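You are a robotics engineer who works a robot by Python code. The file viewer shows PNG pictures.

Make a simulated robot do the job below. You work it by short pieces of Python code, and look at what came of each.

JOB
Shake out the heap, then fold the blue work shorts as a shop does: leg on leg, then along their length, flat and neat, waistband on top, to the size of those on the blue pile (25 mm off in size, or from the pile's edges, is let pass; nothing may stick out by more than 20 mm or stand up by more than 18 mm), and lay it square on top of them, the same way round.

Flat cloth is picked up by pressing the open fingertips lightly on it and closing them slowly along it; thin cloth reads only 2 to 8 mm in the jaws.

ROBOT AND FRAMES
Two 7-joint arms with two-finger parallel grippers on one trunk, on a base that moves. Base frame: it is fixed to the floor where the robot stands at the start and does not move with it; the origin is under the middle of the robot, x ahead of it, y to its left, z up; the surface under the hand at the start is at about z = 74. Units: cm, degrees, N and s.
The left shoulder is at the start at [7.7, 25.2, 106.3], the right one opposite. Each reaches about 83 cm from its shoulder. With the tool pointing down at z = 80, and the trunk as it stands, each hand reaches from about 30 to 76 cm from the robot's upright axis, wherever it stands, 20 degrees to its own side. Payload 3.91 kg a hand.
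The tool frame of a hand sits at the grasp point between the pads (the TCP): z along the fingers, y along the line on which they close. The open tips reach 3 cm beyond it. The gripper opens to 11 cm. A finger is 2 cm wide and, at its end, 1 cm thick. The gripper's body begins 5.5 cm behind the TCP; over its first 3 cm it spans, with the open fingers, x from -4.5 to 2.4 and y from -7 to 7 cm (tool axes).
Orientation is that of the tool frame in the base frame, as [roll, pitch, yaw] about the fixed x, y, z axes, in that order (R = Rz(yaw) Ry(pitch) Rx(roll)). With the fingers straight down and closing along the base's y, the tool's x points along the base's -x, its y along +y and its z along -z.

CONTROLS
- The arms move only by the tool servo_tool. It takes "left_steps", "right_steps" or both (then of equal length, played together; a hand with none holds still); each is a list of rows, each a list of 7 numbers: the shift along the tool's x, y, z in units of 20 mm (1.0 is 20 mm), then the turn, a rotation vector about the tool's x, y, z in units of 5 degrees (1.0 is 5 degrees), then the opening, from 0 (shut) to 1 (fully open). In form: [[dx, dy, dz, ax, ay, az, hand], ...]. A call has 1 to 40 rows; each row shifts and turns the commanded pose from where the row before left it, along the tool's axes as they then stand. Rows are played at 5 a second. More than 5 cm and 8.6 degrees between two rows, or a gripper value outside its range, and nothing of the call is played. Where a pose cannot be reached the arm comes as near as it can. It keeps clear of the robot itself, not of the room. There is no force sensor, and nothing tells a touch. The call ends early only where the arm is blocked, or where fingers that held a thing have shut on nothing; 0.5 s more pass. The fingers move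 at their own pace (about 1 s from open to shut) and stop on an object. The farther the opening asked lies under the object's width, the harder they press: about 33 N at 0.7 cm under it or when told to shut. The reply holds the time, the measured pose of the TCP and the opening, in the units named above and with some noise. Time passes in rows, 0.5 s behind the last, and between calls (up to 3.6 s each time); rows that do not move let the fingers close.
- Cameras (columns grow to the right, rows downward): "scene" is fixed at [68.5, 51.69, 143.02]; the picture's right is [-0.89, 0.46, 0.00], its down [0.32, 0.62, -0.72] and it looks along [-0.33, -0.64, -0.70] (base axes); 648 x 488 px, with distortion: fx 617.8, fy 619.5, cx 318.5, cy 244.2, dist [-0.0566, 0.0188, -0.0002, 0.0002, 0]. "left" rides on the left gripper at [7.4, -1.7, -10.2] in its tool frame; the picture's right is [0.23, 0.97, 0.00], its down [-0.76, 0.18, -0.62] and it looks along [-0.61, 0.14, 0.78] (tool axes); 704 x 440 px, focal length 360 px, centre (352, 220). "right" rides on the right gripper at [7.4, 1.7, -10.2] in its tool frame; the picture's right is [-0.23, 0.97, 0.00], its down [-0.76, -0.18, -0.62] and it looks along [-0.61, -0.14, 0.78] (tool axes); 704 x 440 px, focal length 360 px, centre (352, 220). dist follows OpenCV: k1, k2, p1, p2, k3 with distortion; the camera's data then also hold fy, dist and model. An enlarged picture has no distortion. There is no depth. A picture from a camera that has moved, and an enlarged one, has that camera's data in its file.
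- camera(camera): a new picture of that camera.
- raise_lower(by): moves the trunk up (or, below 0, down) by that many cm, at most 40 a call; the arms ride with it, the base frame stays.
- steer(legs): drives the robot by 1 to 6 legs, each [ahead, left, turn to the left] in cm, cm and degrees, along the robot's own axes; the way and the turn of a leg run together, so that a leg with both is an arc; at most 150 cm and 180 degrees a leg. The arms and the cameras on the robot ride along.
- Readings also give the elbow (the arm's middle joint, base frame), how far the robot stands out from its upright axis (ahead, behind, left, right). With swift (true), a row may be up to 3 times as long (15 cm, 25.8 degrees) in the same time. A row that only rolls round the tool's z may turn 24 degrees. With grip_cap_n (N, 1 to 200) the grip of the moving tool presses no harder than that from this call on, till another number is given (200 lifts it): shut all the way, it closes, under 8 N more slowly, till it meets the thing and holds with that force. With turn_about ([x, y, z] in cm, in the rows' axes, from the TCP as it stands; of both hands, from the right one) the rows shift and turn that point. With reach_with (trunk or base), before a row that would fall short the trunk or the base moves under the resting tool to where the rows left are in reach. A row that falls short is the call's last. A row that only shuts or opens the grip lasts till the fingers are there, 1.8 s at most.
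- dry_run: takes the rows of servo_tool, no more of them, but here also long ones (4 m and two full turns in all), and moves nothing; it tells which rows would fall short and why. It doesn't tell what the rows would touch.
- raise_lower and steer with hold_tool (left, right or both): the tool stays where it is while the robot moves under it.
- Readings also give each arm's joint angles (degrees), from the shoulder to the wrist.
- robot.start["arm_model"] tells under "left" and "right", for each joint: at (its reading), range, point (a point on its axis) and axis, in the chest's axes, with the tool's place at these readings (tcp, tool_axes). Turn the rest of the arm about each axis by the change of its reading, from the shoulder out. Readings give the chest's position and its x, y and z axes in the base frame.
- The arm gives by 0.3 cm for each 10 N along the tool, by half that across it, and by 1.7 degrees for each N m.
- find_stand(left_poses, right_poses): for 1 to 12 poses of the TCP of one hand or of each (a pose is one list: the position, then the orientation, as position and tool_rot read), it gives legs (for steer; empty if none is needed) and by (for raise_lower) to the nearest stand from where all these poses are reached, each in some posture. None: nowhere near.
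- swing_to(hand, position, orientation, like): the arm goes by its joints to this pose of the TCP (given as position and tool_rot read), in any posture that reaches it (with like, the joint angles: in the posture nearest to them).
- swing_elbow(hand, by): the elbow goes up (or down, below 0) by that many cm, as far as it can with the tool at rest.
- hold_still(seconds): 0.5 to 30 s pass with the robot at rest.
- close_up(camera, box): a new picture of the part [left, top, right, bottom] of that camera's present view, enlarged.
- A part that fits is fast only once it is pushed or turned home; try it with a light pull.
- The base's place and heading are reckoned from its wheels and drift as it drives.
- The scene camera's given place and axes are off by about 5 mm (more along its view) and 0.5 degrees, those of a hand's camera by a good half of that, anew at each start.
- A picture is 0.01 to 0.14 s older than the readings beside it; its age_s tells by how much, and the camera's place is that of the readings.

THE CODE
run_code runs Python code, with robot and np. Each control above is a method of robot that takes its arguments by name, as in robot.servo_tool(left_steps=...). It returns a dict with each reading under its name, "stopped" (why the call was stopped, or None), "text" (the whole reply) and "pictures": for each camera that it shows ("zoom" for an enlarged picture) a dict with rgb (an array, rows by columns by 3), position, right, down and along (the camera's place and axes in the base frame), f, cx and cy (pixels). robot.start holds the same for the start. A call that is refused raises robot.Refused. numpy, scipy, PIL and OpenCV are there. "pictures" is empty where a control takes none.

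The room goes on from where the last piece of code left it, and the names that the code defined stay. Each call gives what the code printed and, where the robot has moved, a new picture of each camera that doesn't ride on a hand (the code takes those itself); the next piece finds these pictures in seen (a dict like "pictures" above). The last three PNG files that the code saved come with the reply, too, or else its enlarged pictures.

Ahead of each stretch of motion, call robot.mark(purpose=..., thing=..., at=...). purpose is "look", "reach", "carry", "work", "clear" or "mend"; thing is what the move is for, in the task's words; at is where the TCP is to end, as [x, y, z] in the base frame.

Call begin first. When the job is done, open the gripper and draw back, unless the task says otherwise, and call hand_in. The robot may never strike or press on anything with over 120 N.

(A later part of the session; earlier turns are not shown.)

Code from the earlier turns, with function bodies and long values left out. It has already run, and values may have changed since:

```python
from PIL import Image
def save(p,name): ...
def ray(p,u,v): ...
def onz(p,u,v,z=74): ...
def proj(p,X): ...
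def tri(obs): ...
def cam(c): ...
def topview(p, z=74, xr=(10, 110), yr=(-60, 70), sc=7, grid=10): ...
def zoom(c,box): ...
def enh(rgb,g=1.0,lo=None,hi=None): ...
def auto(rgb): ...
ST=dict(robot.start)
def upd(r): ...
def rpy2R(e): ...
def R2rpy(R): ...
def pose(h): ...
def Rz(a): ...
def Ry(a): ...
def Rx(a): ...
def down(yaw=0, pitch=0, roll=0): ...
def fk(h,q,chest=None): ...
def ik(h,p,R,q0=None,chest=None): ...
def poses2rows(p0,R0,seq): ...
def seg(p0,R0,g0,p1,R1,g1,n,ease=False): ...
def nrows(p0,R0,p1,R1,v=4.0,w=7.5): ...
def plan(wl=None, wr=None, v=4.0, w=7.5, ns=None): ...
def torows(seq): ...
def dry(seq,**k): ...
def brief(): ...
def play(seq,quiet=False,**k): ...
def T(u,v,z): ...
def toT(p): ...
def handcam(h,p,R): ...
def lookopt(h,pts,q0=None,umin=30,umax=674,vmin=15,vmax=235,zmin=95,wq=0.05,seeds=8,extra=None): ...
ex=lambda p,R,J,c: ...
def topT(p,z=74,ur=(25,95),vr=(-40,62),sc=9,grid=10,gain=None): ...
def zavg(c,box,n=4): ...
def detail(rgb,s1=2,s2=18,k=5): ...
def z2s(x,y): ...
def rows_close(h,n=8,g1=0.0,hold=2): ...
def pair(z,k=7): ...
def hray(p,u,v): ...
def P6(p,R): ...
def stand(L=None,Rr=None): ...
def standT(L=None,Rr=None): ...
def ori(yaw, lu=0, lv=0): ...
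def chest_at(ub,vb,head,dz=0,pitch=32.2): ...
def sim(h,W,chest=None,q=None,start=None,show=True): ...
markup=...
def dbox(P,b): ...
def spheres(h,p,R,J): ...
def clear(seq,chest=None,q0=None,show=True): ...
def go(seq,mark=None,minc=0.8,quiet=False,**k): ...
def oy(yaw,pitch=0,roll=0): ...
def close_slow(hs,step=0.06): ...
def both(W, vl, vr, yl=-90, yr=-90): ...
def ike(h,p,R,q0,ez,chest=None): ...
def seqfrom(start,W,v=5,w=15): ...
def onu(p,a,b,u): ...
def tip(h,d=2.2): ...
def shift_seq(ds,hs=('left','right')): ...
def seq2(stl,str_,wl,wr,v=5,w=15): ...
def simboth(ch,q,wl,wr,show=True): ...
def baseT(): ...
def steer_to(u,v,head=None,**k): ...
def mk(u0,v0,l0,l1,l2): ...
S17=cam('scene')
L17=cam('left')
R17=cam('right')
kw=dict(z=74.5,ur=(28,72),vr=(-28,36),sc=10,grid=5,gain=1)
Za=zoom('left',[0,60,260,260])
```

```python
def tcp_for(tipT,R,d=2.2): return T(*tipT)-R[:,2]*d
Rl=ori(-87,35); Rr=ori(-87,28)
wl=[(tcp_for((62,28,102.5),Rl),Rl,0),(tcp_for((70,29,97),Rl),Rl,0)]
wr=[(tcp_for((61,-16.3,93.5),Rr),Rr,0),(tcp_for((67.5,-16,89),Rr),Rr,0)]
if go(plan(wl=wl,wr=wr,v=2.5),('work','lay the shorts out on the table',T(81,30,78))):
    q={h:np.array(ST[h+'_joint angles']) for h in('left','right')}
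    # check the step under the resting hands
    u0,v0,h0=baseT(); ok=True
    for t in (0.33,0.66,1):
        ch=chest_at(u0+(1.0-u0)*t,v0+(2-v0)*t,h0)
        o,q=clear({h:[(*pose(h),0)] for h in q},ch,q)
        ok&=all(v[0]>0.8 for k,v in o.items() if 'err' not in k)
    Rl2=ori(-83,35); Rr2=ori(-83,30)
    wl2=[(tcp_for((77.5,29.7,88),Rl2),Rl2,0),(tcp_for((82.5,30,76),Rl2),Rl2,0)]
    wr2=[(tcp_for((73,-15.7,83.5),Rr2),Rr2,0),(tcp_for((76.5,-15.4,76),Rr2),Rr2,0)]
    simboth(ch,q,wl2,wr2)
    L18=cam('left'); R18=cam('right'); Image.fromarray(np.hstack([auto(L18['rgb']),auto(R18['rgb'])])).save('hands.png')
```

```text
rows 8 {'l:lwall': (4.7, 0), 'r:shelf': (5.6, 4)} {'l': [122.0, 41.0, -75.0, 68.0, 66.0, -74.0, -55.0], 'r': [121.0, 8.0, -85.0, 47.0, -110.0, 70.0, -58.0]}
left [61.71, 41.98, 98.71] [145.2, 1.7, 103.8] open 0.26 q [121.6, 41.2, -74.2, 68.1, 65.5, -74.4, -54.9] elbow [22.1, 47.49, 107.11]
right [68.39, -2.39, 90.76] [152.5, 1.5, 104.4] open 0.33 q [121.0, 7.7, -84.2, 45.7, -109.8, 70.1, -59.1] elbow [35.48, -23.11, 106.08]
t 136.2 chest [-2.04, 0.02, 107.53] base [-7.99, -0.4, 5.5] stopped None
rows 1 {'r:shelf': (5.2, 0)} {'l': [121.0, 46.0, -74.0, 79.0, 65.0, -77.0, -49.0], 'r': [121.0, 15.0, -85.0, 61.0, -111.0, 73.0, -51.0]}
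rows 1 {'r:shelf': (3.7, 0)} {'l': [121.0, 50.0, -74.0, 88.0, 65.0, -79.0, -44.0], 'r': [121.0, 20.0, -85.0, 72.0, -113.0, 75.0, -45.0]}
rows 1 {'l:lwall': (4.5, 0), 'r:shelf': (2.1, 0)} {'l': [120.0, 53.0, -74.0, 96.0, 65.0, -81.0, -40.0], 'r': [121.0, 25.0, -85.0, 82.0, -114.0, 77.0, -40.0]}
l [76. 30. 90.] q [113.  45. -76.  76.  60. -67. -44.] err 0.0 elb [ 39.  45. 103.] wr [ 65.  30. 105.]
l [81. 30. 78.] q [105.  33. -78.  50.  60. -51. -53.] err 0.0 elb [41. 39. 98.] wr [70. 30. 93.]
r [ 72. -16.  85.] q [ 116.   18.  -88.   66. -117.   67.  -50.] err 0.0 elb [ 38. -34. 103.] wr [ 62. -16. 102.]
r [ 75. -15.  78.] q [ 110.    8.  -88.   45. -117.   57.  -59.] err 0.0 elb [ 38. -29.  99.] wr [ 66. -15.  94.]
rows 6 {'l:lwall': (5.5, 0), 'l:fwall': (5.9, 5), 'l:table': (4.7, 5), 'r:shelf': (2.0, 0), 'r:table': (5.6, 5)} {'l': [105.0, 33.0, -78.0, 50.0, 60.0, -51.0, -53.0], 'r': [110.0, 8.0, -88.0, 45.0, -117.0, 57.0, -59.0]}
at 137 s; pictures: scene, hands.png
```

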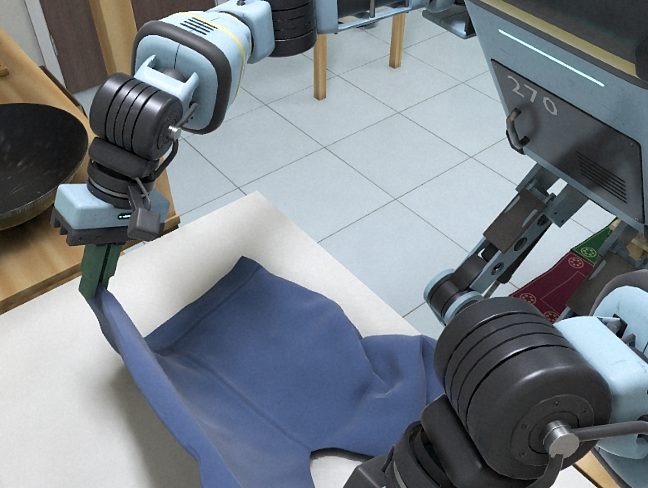

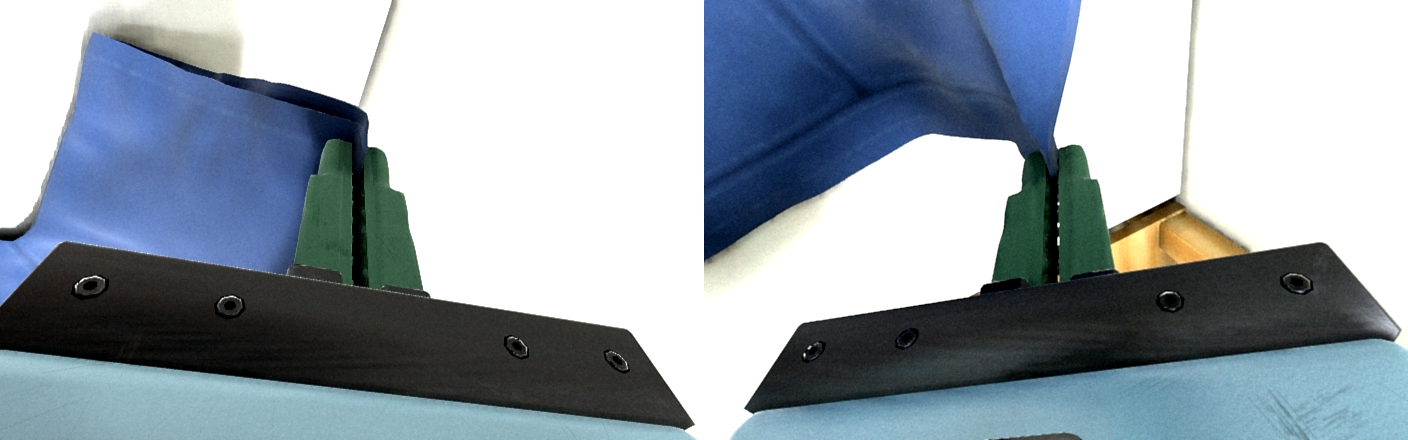

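```python
S18=cam('scene')
print('crotch',toT(onz(S18,311,453,74.5)),'seam',toT(onz(S18,180,355,75)),toT(onz(S18,250,410,74.5)),'W2',toT(onz(S18,243,256,74.5)))
print('L crotch',toT(onz(L18,12,240,74.5)),'I1',toT(onz(L18,92,32,74.8)),'R seam junction',toT(onz(R18,163,92,75)))
robot.mark(purpose='work',thing='lay the shorts out on the table',at=T(81,30,78).tolist())
r=steer_to(0.5,2.5,hold_tool='both'); brief()
S18=cam('scene'); L18=cam('left'); R18=cam('right')
print('L crotch',toT(onz(L18,12,240,74.5)),'I1',toT(onz(L18,92,32,74.8)))
Image.fromarray(np.hstack([auto(L18['rgb']),auto(R18['rgb'])])).save('hands.png')
```

```text
crotch [56.2   9.25 74.5 ] seam [ 61.42 -12.49  75.  ] [58.61 -0.05 74.5 ] W2 [ 44.21 -23.19  74.5 ]
L crotch [56.18  8.57 74.5 ] I1 [64.   26.25 74.8 ] R seam junction [ 62.   -13.98  75.  ]
base [ 0.3  2.3 -5.8] L [68.59 28.96 98.72] R [ 66.25 -15.88  90.79] 0.26 0.3 None
left [61.51, 41.95, 98.72] [145.3, 1.8, 103.8] open 0.26 q [121.5, 52.4, -75.1, 93.9, 65.5, -80.1, -40.7] elbow [25.1, 54.9, 106.71]
right [68.08, -2.47, 90.79] [152.6, 1.4, 104.4] open 0.3 q [120.9, 24.3, -85.4, 80.4, -113.1, 76.3, -41.3] elbow [42.3, -29.8, 105.68]
t 139.5 chest [5.68, 2.96, 107.25] base [-0.19, 2.35, 5.6] stopped None
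L crotch [55.88  8.51 74.5 ] I1 [63.72 26.23 74.8 ]
at 140 s; pictures: scene, hands.png
```

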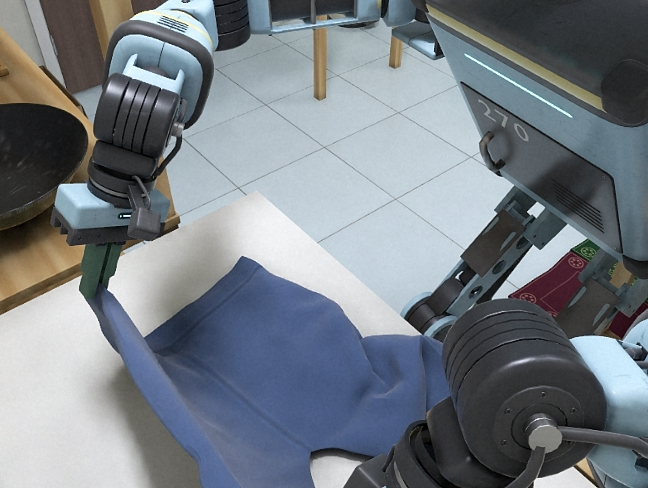

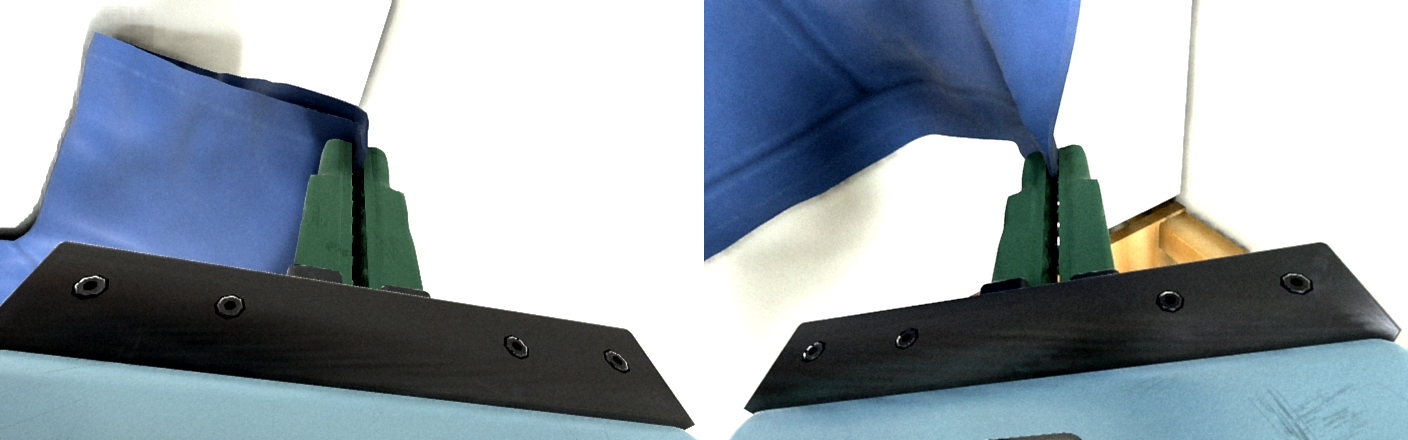

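```python
Rl2=ori(-78,36); Rr2=ori(-78,42)
wl2=[(tcp_for((76.5,32,88),Rl2),Rl2,0),(tcp_for((80.5,33.7,77.2),Rl2),Rl2,0)]
wr2=[(tcp_for((74.5,-13.8,84),Rr2),Rr2,0),(tcp_for((79.2,-12.2,77.2),Rr2),Rr2,0)]
if go(plan(wl=wl2,wr=wr2,v=2.5),('work','lay the shorts out on the table',wl2[-1][0])):
    L19=cam('left'); R19=cam('right'); S19=cam('scene'); Image.fromarray(np.hstack([auto(L19['rgb']),auto(R19['rgb'])])).save('hands.png')
    Image.fromarray(topT(S19,z=74.5,ur=(30,88),vr=(-30,36),sc=12,grid=5,gain=1)).save('z0.png')
```

```text
rows 10 {'l:lwall': (5.1, 0), 'l:table': (5.7, 9), 'r:shelf': (2.9, 0), 'r:table': (4.7, 9)} {'l': [105.0, 39.0, -78.0, 56.0, 62.0, -51.0, -49.0], 'r': [110.0, 3.0, -91.0, 40.0, -126.0, 46.0, -56.0]}
left [71.01, 48.54, 79.09] [144.5, 7.4, 110.8] open 0.26 q [104.6, 39.3, -77.3, 57.0, 61.4, -50.8, -48.9] elbow [29.51, 49.5, 98.39]
right [78.54, 3.52, 78.9] [138.6, 7.9, 110.3] open 0.3 q [109.7, 3.2, -90.4, 40.6, -126.9, 46.5, -55.4] elbow [42.21, -17.6, 98.81]
t 142.9 chest [5.72, 2.98, 107.2] base [-0.17, 2.36, 5.6] stopped None
at 143 s; pictures: scene, hands.png, z0.png
```

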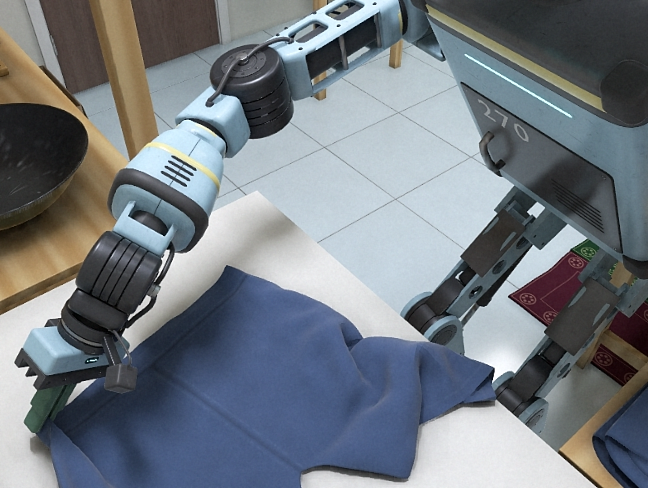

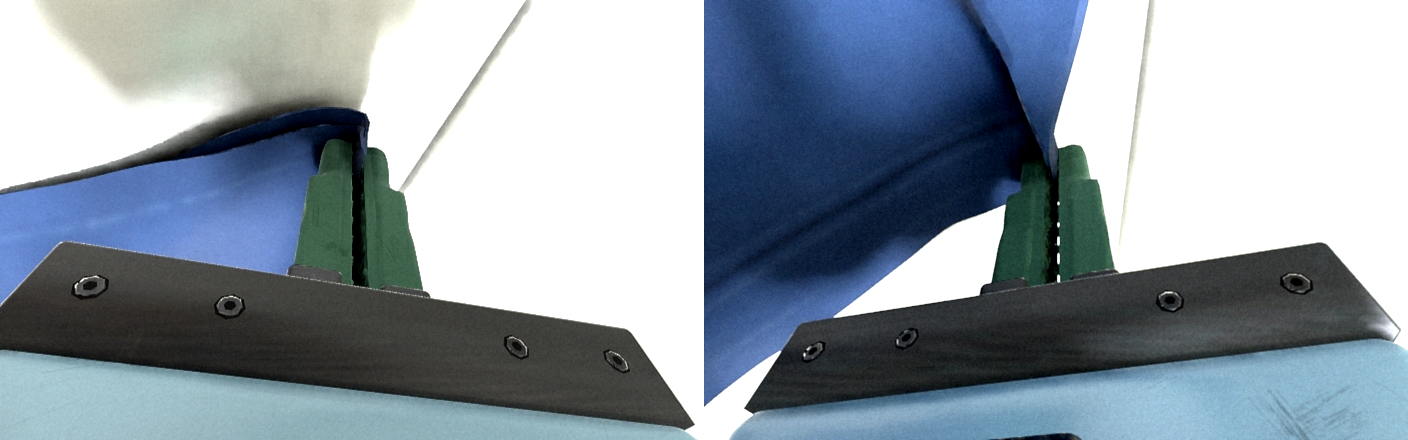

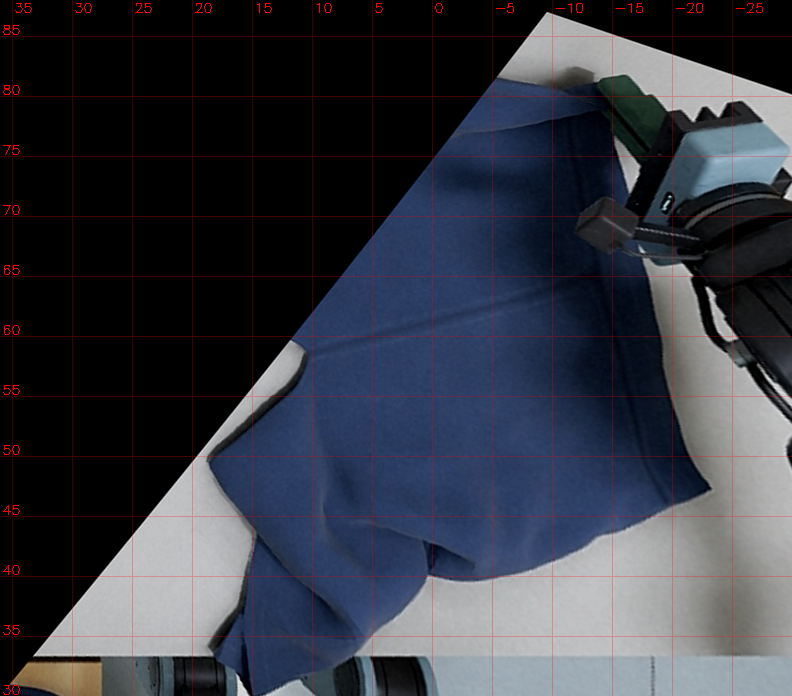

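```python
pl,Rl=pose('left'); pr,Rr=pose('right')
wl=[(pl+T(0,0,0.3),None,0.3),(pl+T(0.3,0,1),None,0.34),(pl+T(0.5,0,6),None,0.4),(T(66,36,98),ori(-78,5,-5),0.45)]
wr=[(pr+T(0,0,0.3),None,0.3),(pr+T(0.2,0,1),None,0.34),(pr+T(0.3,0,6),None,0.4),(T(60,-12,97),ori(-75,12),0.45)]
if go(plan(wl=wl,wr=wr,v=3.5,ns=[2,2,3,0]),('clear','held half of the shorts',wl[-1][0])):
    L20=cam('left'); R20=cam('right'); S20=cam('scene'); Image.fromarray(np.hstack([auto(L20['rgb']),auto(R20['rgb'])])).save('hands.png')
    kw=dict(z=74.5,ur=(28,90),vr=(-30,45),sc=9,grid=5,gain=1)
    Image.fromarray(np.hstack([topT(L20,**kw),topT(S20,**kw)])).save('z0.png')
```

```text
rows 14 {'r:shelf': (4.3, 9), 'r:table': (4.9, 0)} {'l': [124.0, 49.0, -73.0, 69.0, 87.0, -101.0, -52.0], 'r': [128.0, 20.0, -82.0, 80.0, -97.0, 94.0, -51.0]}
left [57.69, 48.31, 97.93] [176.3, 5.5, 113.0] open 4.82 q [123.6, 48.9, -72.6, 69.1, 86.3, -101.3, -52.4] elbow [26.6, 53.61, 107.78]
right [61.28, 0.01, 96.97] [168.5, 3.3, 116.2] open 4.98 q [126.9, 19.6, -81.0, 80.0, -97.3, 94.4, -51.3] elbow [42.7, -27.12, 109.52]
t 146.3 chest [5.73, 2.97, 107.42] base [-0.17, 2.35, 5.6] stopped None
at 146 s; pictures: scene, hands.png, z0.png
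```

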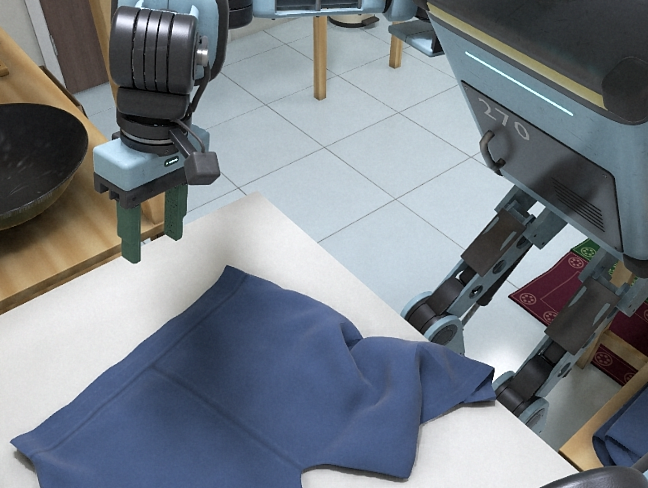

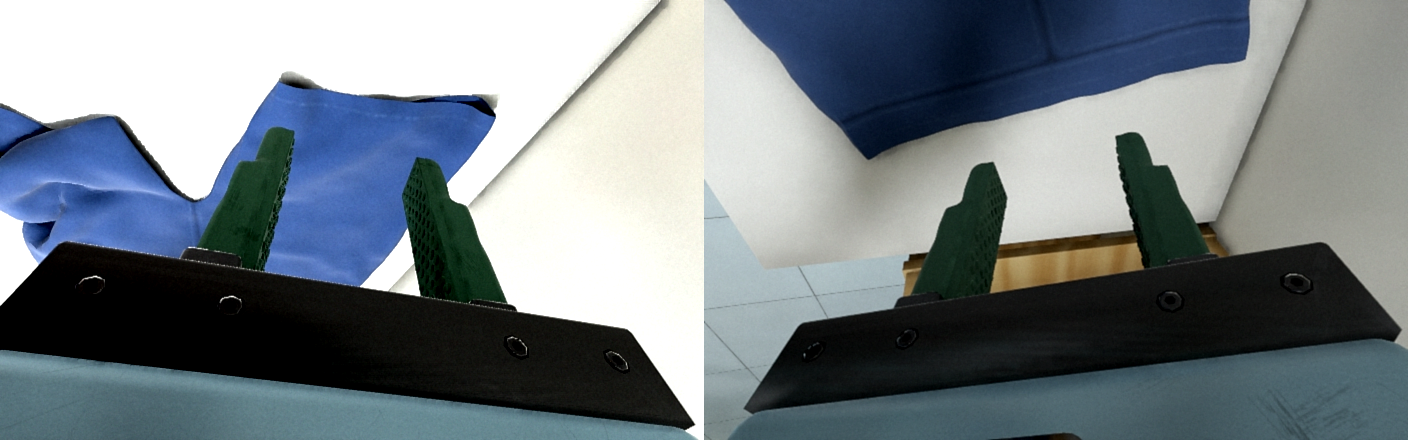

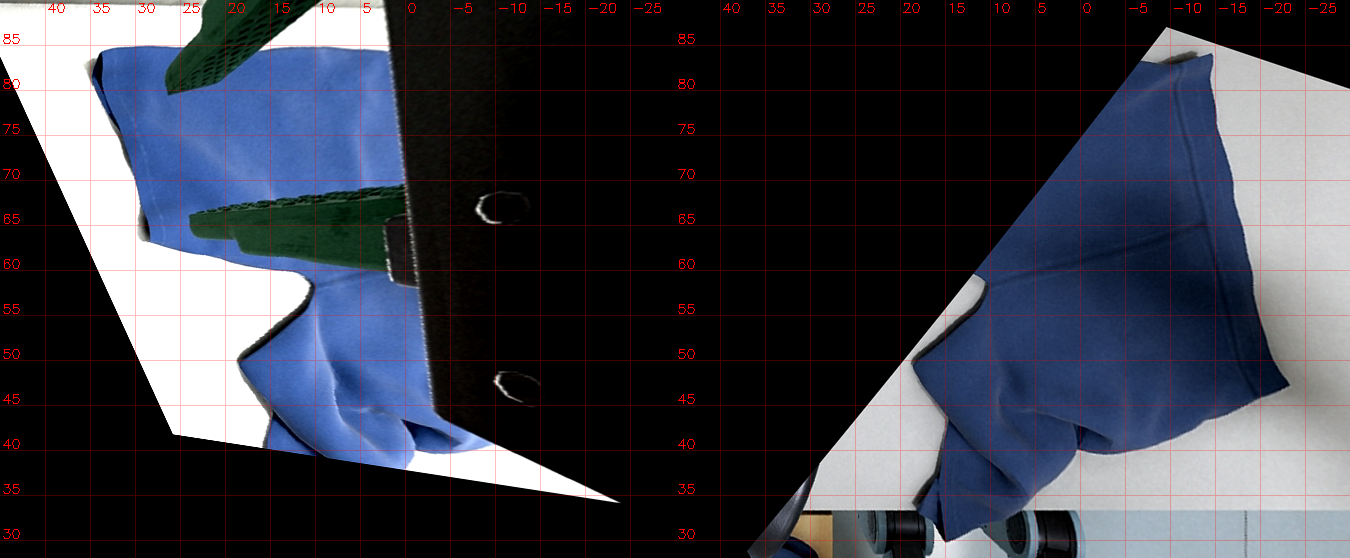

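```python
Za=zavg('scene',[330,310,510,445],4); Zb=zavg('scene',[430,335,510,415],4); Zc=zavg('left',[0,90,230,270],4)
Image.fromarray(pair(Za)).save('z0.png'); Image.fromarray(pair(Zb)).save('z1.png'); Image.fromarray(pair(Zc)).save('z2.png')
```

```text
at 146 s; pictures: z0.png, z1.png, z2.png
```

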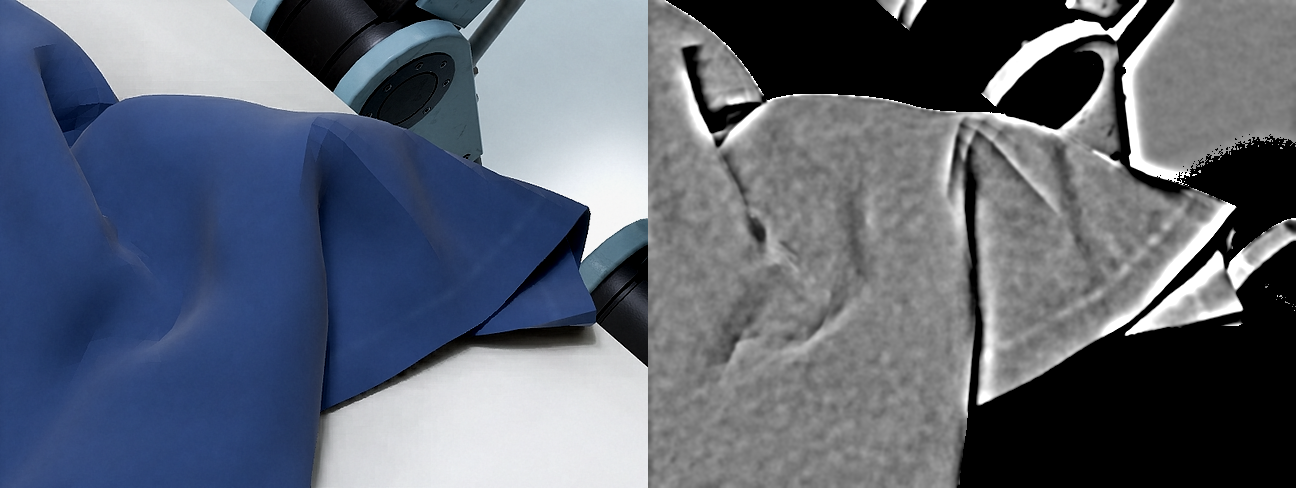

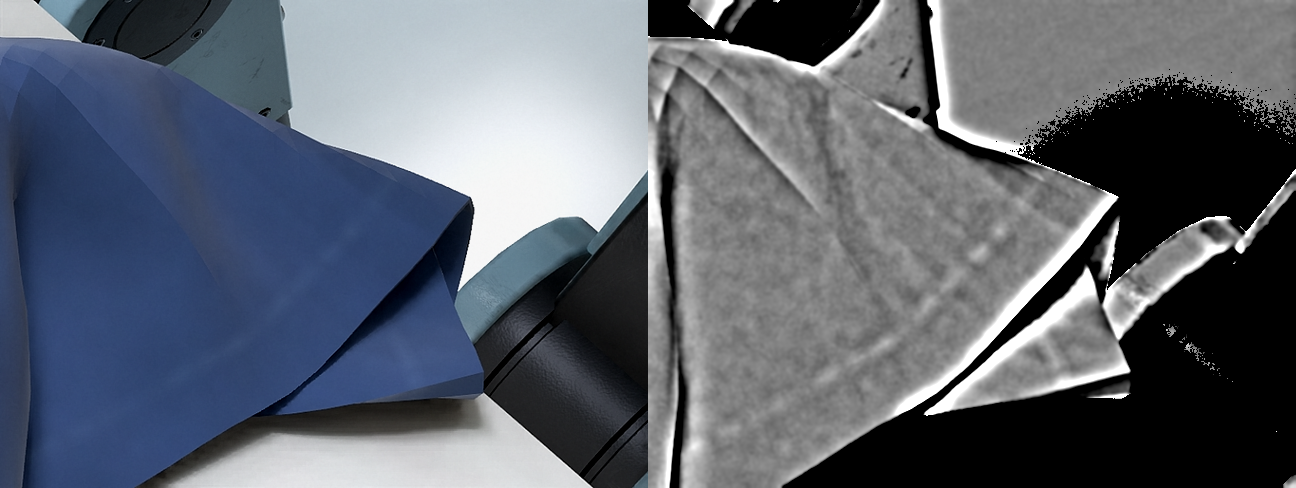

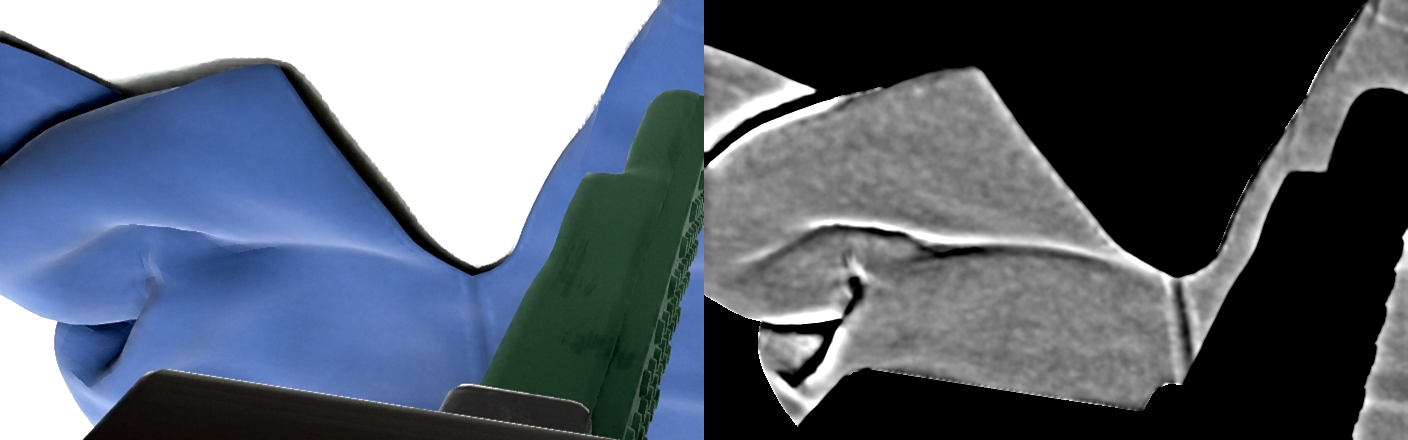

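```python
print('H2',toT(onz(Zb,483,385,74.8)),'seam',toT(onz(Zb,255,415,74.6)),'hem',toT(onz(Zb,435,255,74.8)),'topcorner',toT(onz(Zb,472,198,76.5)),'tophem',toT(onz(Zb,350,338,75.5)))
print('W2',toT(tri([(S20,226,265),(R20,165,158)])[0]),toT(tri([(S20,250,274),(R20,137,124)])[0]))
wl=[(T(50,27,95),ori(-140,0,0),0.4),(T(36,18,85),ori(-200,-5,0),0.36)]
wr=[(T(54,-17,92),ori(-70,6),0.45),(T(47.3,-20.3,84),ori(-68,0),0.45)]
sim('left',wl+[(T(35,17.5,77),ori(-200)),(T(34,22,85),ori(-80,-10)),(T(30,19,85),ori(30,-20)),(T(29,18,83),ori(80,-20))]); sim('right',wr)
sq=plan(wl=wl,wr=wr,v=4,w=8.4); clear(sq); dry(sq)
```

```text
H2 [33.43 18.28 74.8 ] seam [37.57 15.72 74.6 ] hem [31.72 15.56 74.8 ] topcorner [31.13 15.65 76.5 ] tophem [35.17 16.01 75.5 ]
W2 [ 49.12 -19.26  78.93] [ 47.11 -16.84  77.53]
l [50. 27. 95.] q [ 119.   59.  -72.  113.   94. -104.  -79.] err 0.0 elb [ 33.  51. 106.] wr [ 50.  27. 114.]
l [36. 18. 85.] q [ 108.   52.  -79.  138.   88.  -96. -109.] err 0.0 elb [ 35.  49. 101.] wr [ 38.  18. 104.]
l [35. 18. 77.] q [  98.   51.  -88.  139.   67.  -90. -107.] err 0.0 elb [34. 48. 97.] wr [35. 18. 96.]
l [34. 22. 85.] q [102.  60. -74. 140.  93. -98.   6.] err 0.0 elb [ 31.  52. 101.] wr [ 37.  22. 104.]
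l [30. 19. 85.] q [104.  54. -79. 140. 101. -95. 123.] err 0.0 elb [ 34.  50. 100.] wr [ 36.  19. 103.]
l [29. 18. 83.] q [ 140.   47. -122.  141.  104.  -67.  170.] err 0.0 elb [ 37.  47. 112.] wr [ 35.  18. 101.]
r [ 54. -17.  92.] q [122.  32. -82.  96. -95.  95. -52.] err 0.0 elb [ 34. -41. 107.] wr [ 52. -17. 111.]
r [ 47. -20.  84.] q [114.  41. -86. 109. -96.  91. -51.] err 0.0 elb [ 30. -46. 103.] wr [ 47. -20. 103.]
rows 16 {'l:lwall': (2.1, 8), 'r:shelf': (1.5, 9)} {'l': [107.0, 52.0, -79.0, 138.0, 88.0, -96.0, -109.0], 'r': [114.0, 41.0, -86.0, 109.0, -96.0, 91.0, -51.0]}
every row is in reach
at 146 s; pictures: scene
```

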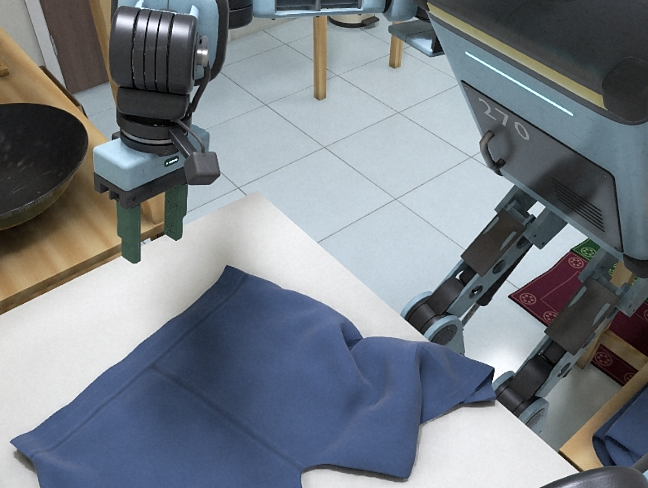

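```python
wr=[(T(52,-16,92),ori(-70,6),0.45),(T(48.3,-17,86),ori(-68,0),0.45)]
if go(plan(wl=wl,wr=wr,v=4,w=8.4),('reach','near hem corner and near waist corner of the shorts',T(35,17.5,77))):
    L21=cam('left'); R21=cam('right'); S21=cam('scene')
    Image.fromarray(np.hstack([markup(L21,[T(33.43,18.28,74.8),T(37.57,15.72,74.6),T(31.13,15.65,76.5),T(33.4,22,74),T(33.4,26.7,74)],None),markup(R21,[T(49.12,-19.26,78.93),T(47.11,-16.84,77.53)],None)])).save('hands.png')
```

```text
rows 16 {'l:lwall': (2.1, 8), 'r:shelf': (2.6, 7)} {'l': [107.0, 52.0, -79.0, 138.0, 88.0, -96.0, -109.0], 'r': [116.0, 36.0, -85.0, 106.0, -94.0, 93.0, -48.0]}
left [31.86, 24.56, 85.02] [178.4, 4.8, -8.5] open 3.93 q [108.3, 51.3, -79.8, 137.6, 88.6, -95.9, -108.3] elbow [25.1, 54.41, 101.2]
right [50.69, -7.04, 85.97] [179.8, 0.0, 123.4] open 4.98 q [116.4, 35.7, -84.7, 105.9, -94.2, 92.9, -47.9] elbow [39.99, -36.11, 103.5]
t 150.1 chest [5.73, 3.01, 107.25] base [-0.17, 2.35, 5.6] stopped None
at 150 s; pictures: scene, hands.png
```

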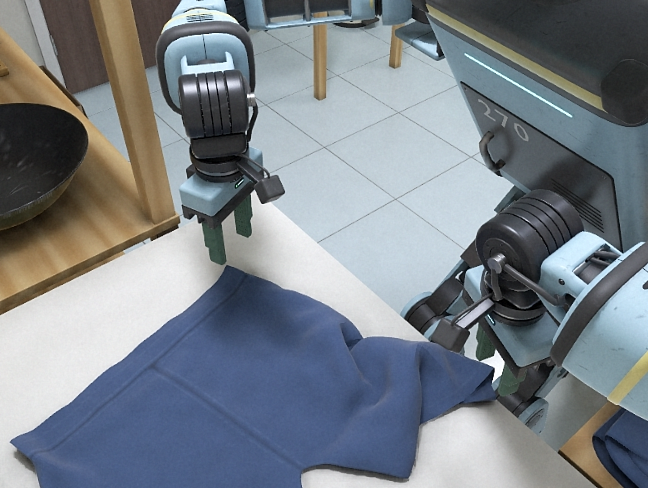

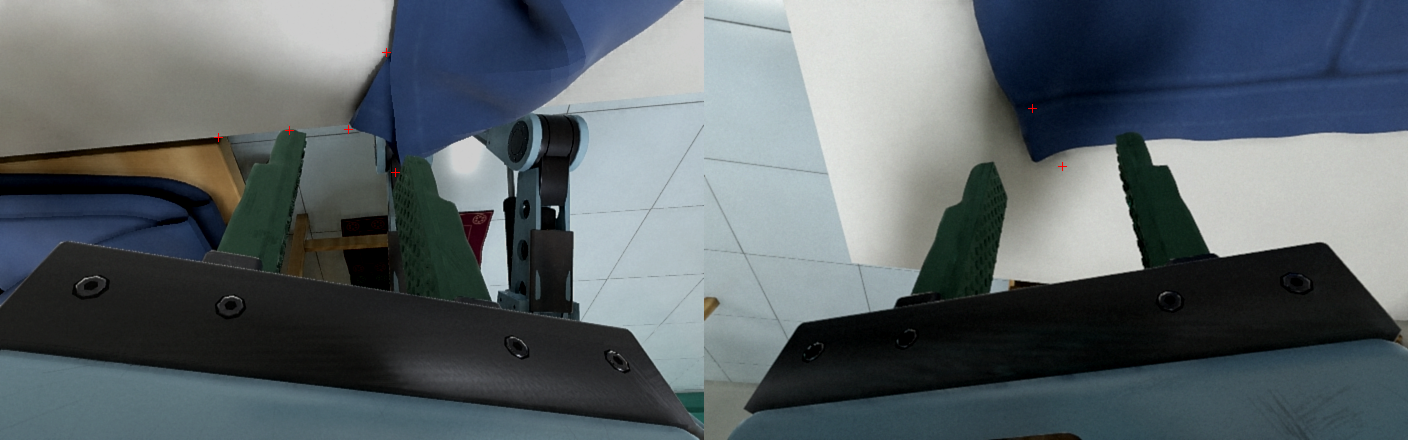

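```python
for n,obs in dict(W2=[(S21,226,265),(R20,165,158),(R21,330,161)],W2s=[(S21,250,274),(R20,137,124),(R21,312,107)]).items():
    X,e=tri(obs); print(n,toT(X),np.round(e,2))
Zc=zavg('left',[310,30,470,180],4)
Image.fromarray(pair(Zc)).save('z0.png')
Zd=zavg('right',[250,60,450,190],4); Image.fromarray(pair(Zd)).save('z1.png')
```

```text
W2 [ 47.97 -20.97  76.25] [0.59 0.32 0.41]
W2s [ 46.46 -17.55  76.25] [0.26 0.37 0.29]
at 150 s; pictures: z0.png, z1.png
```

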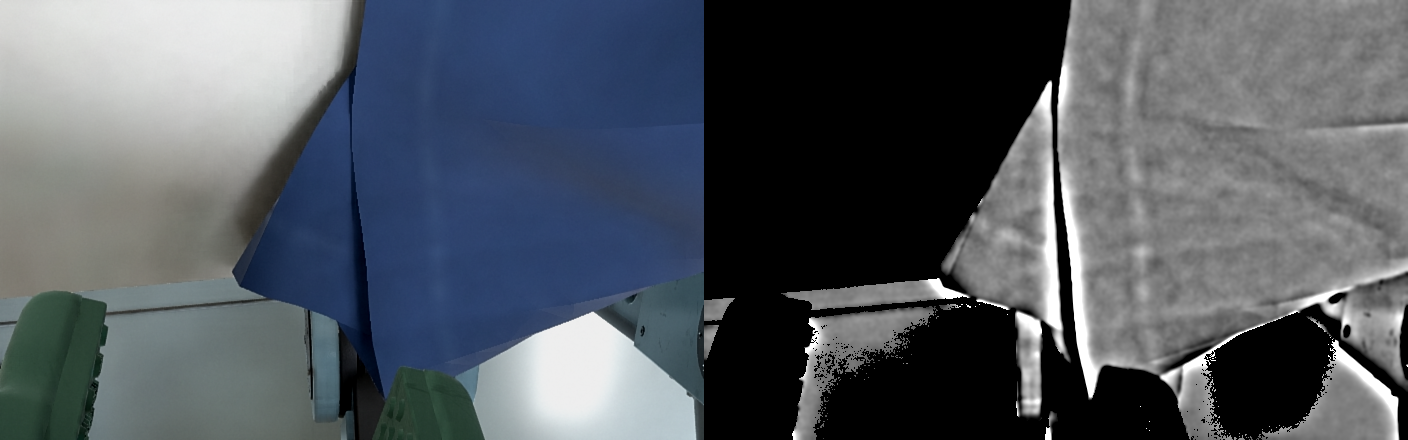

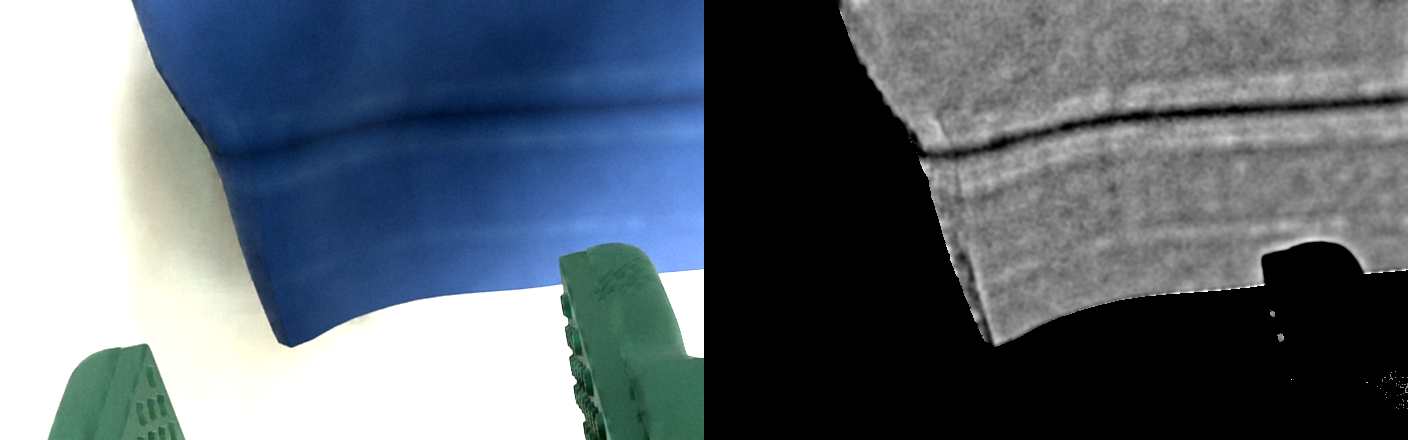

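```python
for n,obs in dict(tip=[(Zc,236,278),(Zb,483,385)],seamin=[(Zc,352,72),(Zb,255,415)],topc=[(Zc,385,398),(Zb,472,198)]).items():
    X,e=tri(obs); print(n,toT(X),np.round(e,2))
for z in (74.6,75.2,75.8): print(z,'tip',toT(onz(Zc,234,274,z)),'hem',[toT(onz(Zc,*k,z))[:2].round(2).tolist() for k in((353,160),(362,240),(370,320))],'flaphem',toT(onz(Zc,335,316,z))[:2])
print('table edge',toT(onz(Zc,10,297,74)),toT(onz(Zc,225,278,74)), toT(onz(L21,219,136,74)))
p,R=pose('left'); op=ST['left_opening']
markup(Zc,[p+R@np.array([x,y*op/2,3]) for x in(-1,1) for y in(-1,1)]+[p+R@np.array([x,y*(op/2+1),3]) for x in(-1,1) for y in(-1,1)],'z0.png')
```

```text
tip [33.28 18.13 74.32] [0.14 0.14]
seamin [37.13 15.46 73.8 ] [0.03 0.03]
topc [29.89 15.03 74.45] [0.15 0.15]
74.6 tip [33.69 18.11 74.6 ] hem [[35.8, 15.55], [34.13, 15.44], [32.25, 15.33]] flaphem [32.44 16.08]
75.2 tip [34.01 18.07 75.2 ] hem [[36.06, 15.59], [34.44, 15.48], [32.62, 15.38]] flaphem [32.8 16.1]
75.8 tip [34.33 18.03 75.8 ] hem [[36.32, 15.63], [34.75, 15.52], [32.99, 15.43]] flaphem [33.16 16.13]
table edge [33.4  23.04 74.  ] [33.29 18.35 74.  ] [33.49 26.6  74.  ]
at 150 s; pictures: z0.png
```

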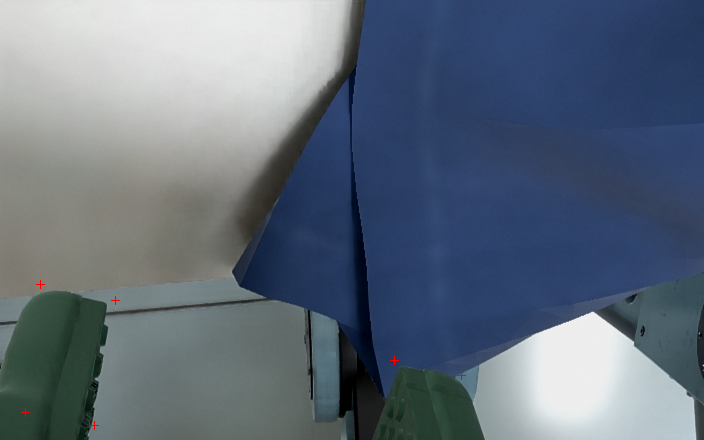

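```python
gL=T(34.25,17.7,77.15); RL=ori(-180); gR=T(48.1,-18.6,77.15); RR=ori(-67)
if go(plan(wl=[(gL+[0,0,1.8],RL,3.4/11)],wr=[(gR+[0,0,1.8],RR,5/11)],v=3)):
    Zc=zavg('left',[270,80,450,220],2); p,R=pose('left'); print(toT(p),ST['left_opening'])
    a=markup(Zc,[gL+RL@np.array([x,y*1.7,2.7]) for x in(-1,1) for y in(-1,1)]+[T(33.7,18.1,74.6)],None)
    b=markup(cam('right'),[gR+RR@np.array([x,y*2.5,2.7]) for x in(-1,1) for y in(-1,1)],None)
    Image.fromarray(np.hstack([a,b])).save('hands.png')
```

```text
rows 3 {'l:lwall': (5.1, 0), 'r:shelf': (2.5, 1)} {'l': [100.0, 51.0, -86.0, 142.0, 71.0, -93.0, -85.0], 'r': [110.0, 38.0, -89.0, 105.0, -101.0, 87.0, -51.0]}
left [30.12, 24.15, 78.93] [179.7, -0.2, 11.6] open 3.33 q [99.4, 51.8, -85.5, 141.9, 70.5, -92.4, -84.9] elbow [23.81, 54.49, 97.5]
right [50.78, -8.74, 78.94] [179.9, 0.0, 124.4] open 4.98 q [109.6, 37.8, -88.1, 105.1, -101.2, 86.8, -51.3] elbow [38.99, -37.2, 100.19]
t 151.4 chest [5.74, 3.0, 107.25] base [-0.17, 2.35, 5.6] stopped None
[34.3  17.72 78.93] 3.33
at 151 s; pictures: scene, hands.png
```

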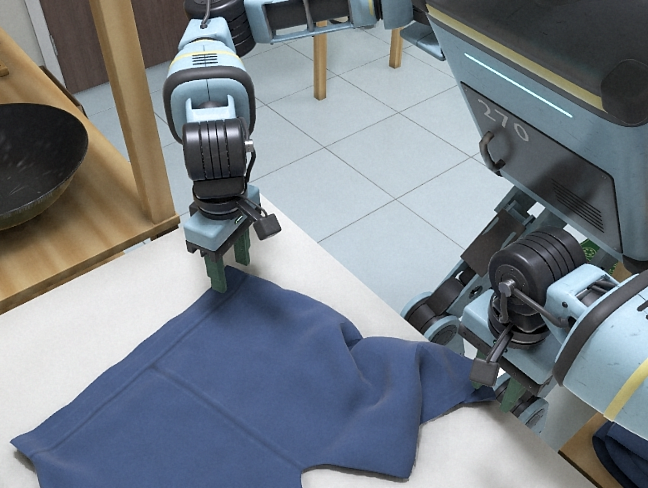

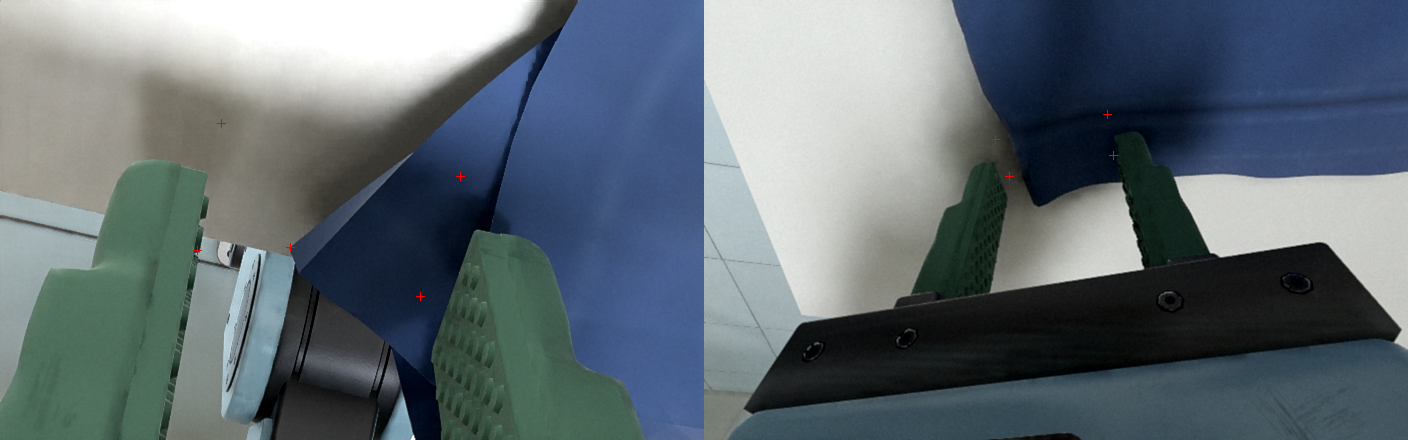

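```python
if go(plan(wl=[(gL,RL,None)],wr=[(gR,RR,None)],ns=[3]),quiet=True):
    print(toT(ST['left_position']),toT(ST['right_position']))
    a=np.hstack([auto(zoom('left',[270,80,450,220])['rgb']),auto(cam('right')['rgb'])])
    pl,_=pose('left'); pr,_=pose('right')
    sq=plan(wl=[(gL+T(0,-0.9,0),RL,0.0),(None,None,0)],wr=[(gR+T(0.5,0.2,0),RR,0.0),(None,None,0)],ns=[8,1])
    r=play(sq)
    if r['stopped']: close_slow(['left','right'])
    b=np.hstack([auto(zoom('left',[270,80,450,220])['rgb']),auto(cam('right')['rgb'])])
    Image.fromarray(np.vstack([a,b])).save('hands.png')
```

```text
rows 3 {'l:lwall': (5.1, 0), 'r:shelf': (2.6, 0)} {'l': [98.0, 51.0, -87.0, 141.0, 67.0, -91.0, -86.0], 'r': [108.0, 37.0, -89.0, 104.0, -103.0, 85.0, -52.0]}
[34.26 17.7  77.42] [ 48.09 -18.6   77.14]
left [30.21, 23.26, 77.36] [179.9, -0.2, 11.4] open 0.3 q [97.5, 49.5, -86.8, 140.2, 67.5, -92.1, -84.4] elbow [24.39, 53.6, 96.29]
right [51.27, -8.46, 77.17] [-179.8, -0.1, 124.4] open 0.33 q [108.1, 36.6, -88.8, 102.4, -102.4, 85.5, -52.6] elbow [39.11, -36.61, 99.29]
t 154.3 chest [5.68, 2.99, 107.26] base [-0.17, 2.36, 5.6] stopped None
at 154 s; pictures: scene, hands.png
```

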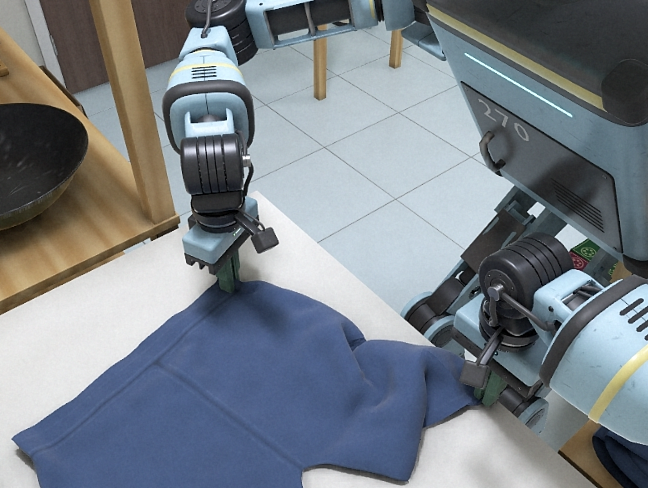

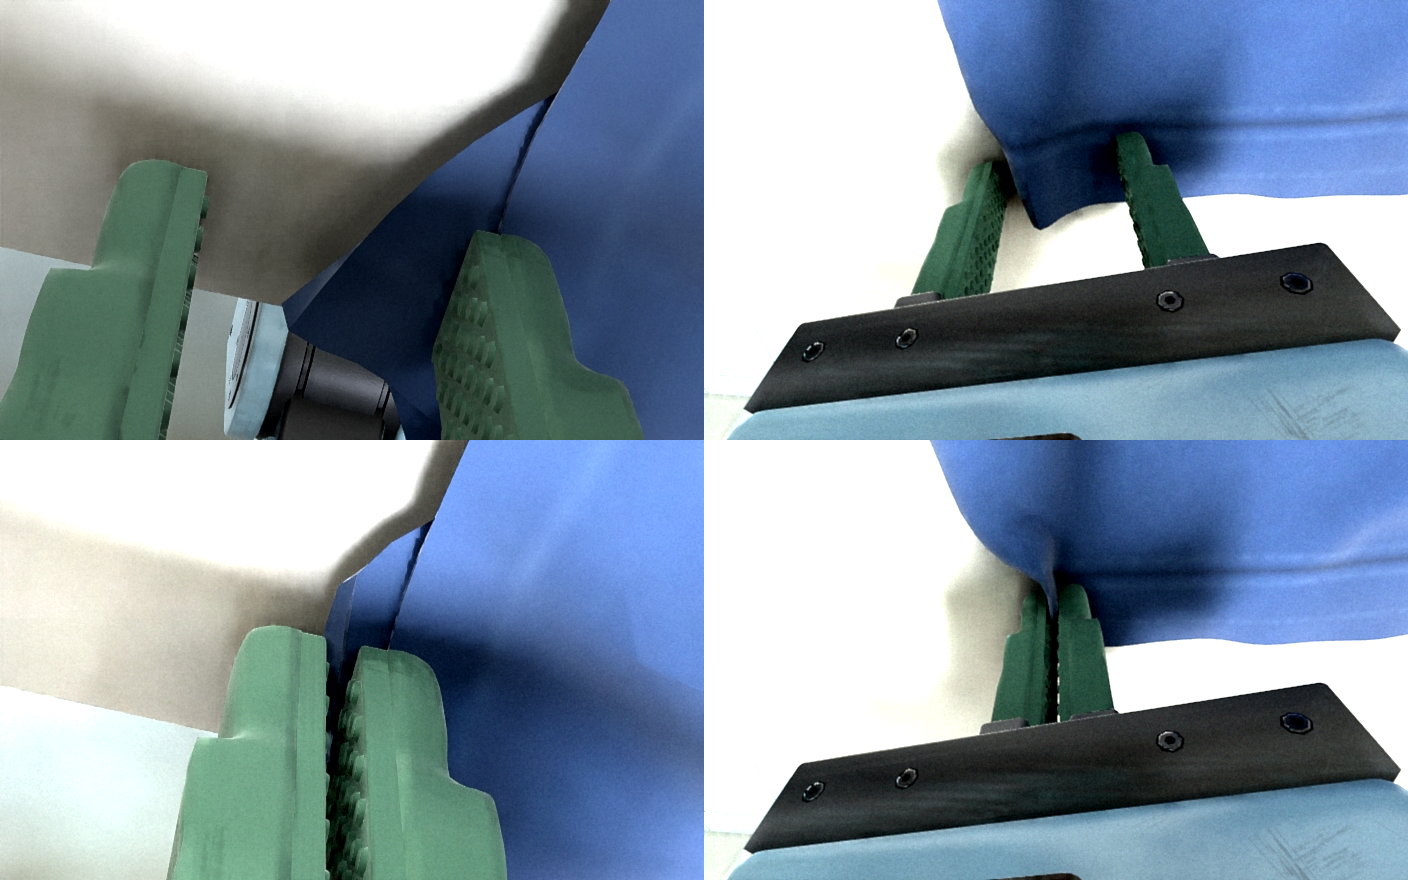

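```python
wl=[(T(35,19.5,82),ori(-150),0),(T(36,21.5,87),ori(-60),0),(T(35.5,21,89),ori(10,-3),0),(T(34,19.5,89),ori(62,-8),0)]
wr=[(T(48.8,-18.2,79),ori(-67),0),(T(49,-18,80),ori(-67),0),(None,None,0),(None,None,0)]
if go(plan(wl=wl,wr=wr,v=3,w=8.4),('work','unwind the curled leg of the shorts',wl[-1][0])):
    L22=cam('left'); R22=cam('right'); S22=cam('scene')
    Image.fromarray(np.hstack([auto(L22['rgb']),auto(R22['rgb'])])).save('hands.png')
    Image.fromarray(pair(zoom('scene',[300,270,560,488]))).save('z0.png')
```

```text
rows 31 {'l:-err': (-0.5, 5), 'l:lwall': (1.8, 14), 'r:shelf': (2.3, 4)} {'l': [118.0, 56.0, -82.0, 141.0, 100.0, -95.0, 154.0], 'r': [111.0, 36.0, -87.0, 103.0, -100.0, 88.0, -52.0]}
left [29.53, 25.76, 88.5] [172.4, -3.7, -106.1] open 0.26 q [105.8, 53.5, -69.6, 140.5, 97.8, -101.9, 155.0] elbow [23.89, 55.32, 100.98]
right [51.65, -7.92, 79.92] [-179.8, -0.1, 124.4] open 0.3 q [111.3, 35.9, -88.3, 102.5, -99.4, 87.4, -52.2] elbow [39.59, -36.21, 100.9]
t 160.9 chest [5.73, 3.0, 107.28] base [-0.17, 2.35, 5.6] stopped None
at 161 s; pictures: scene, hands.png, z0.png
```

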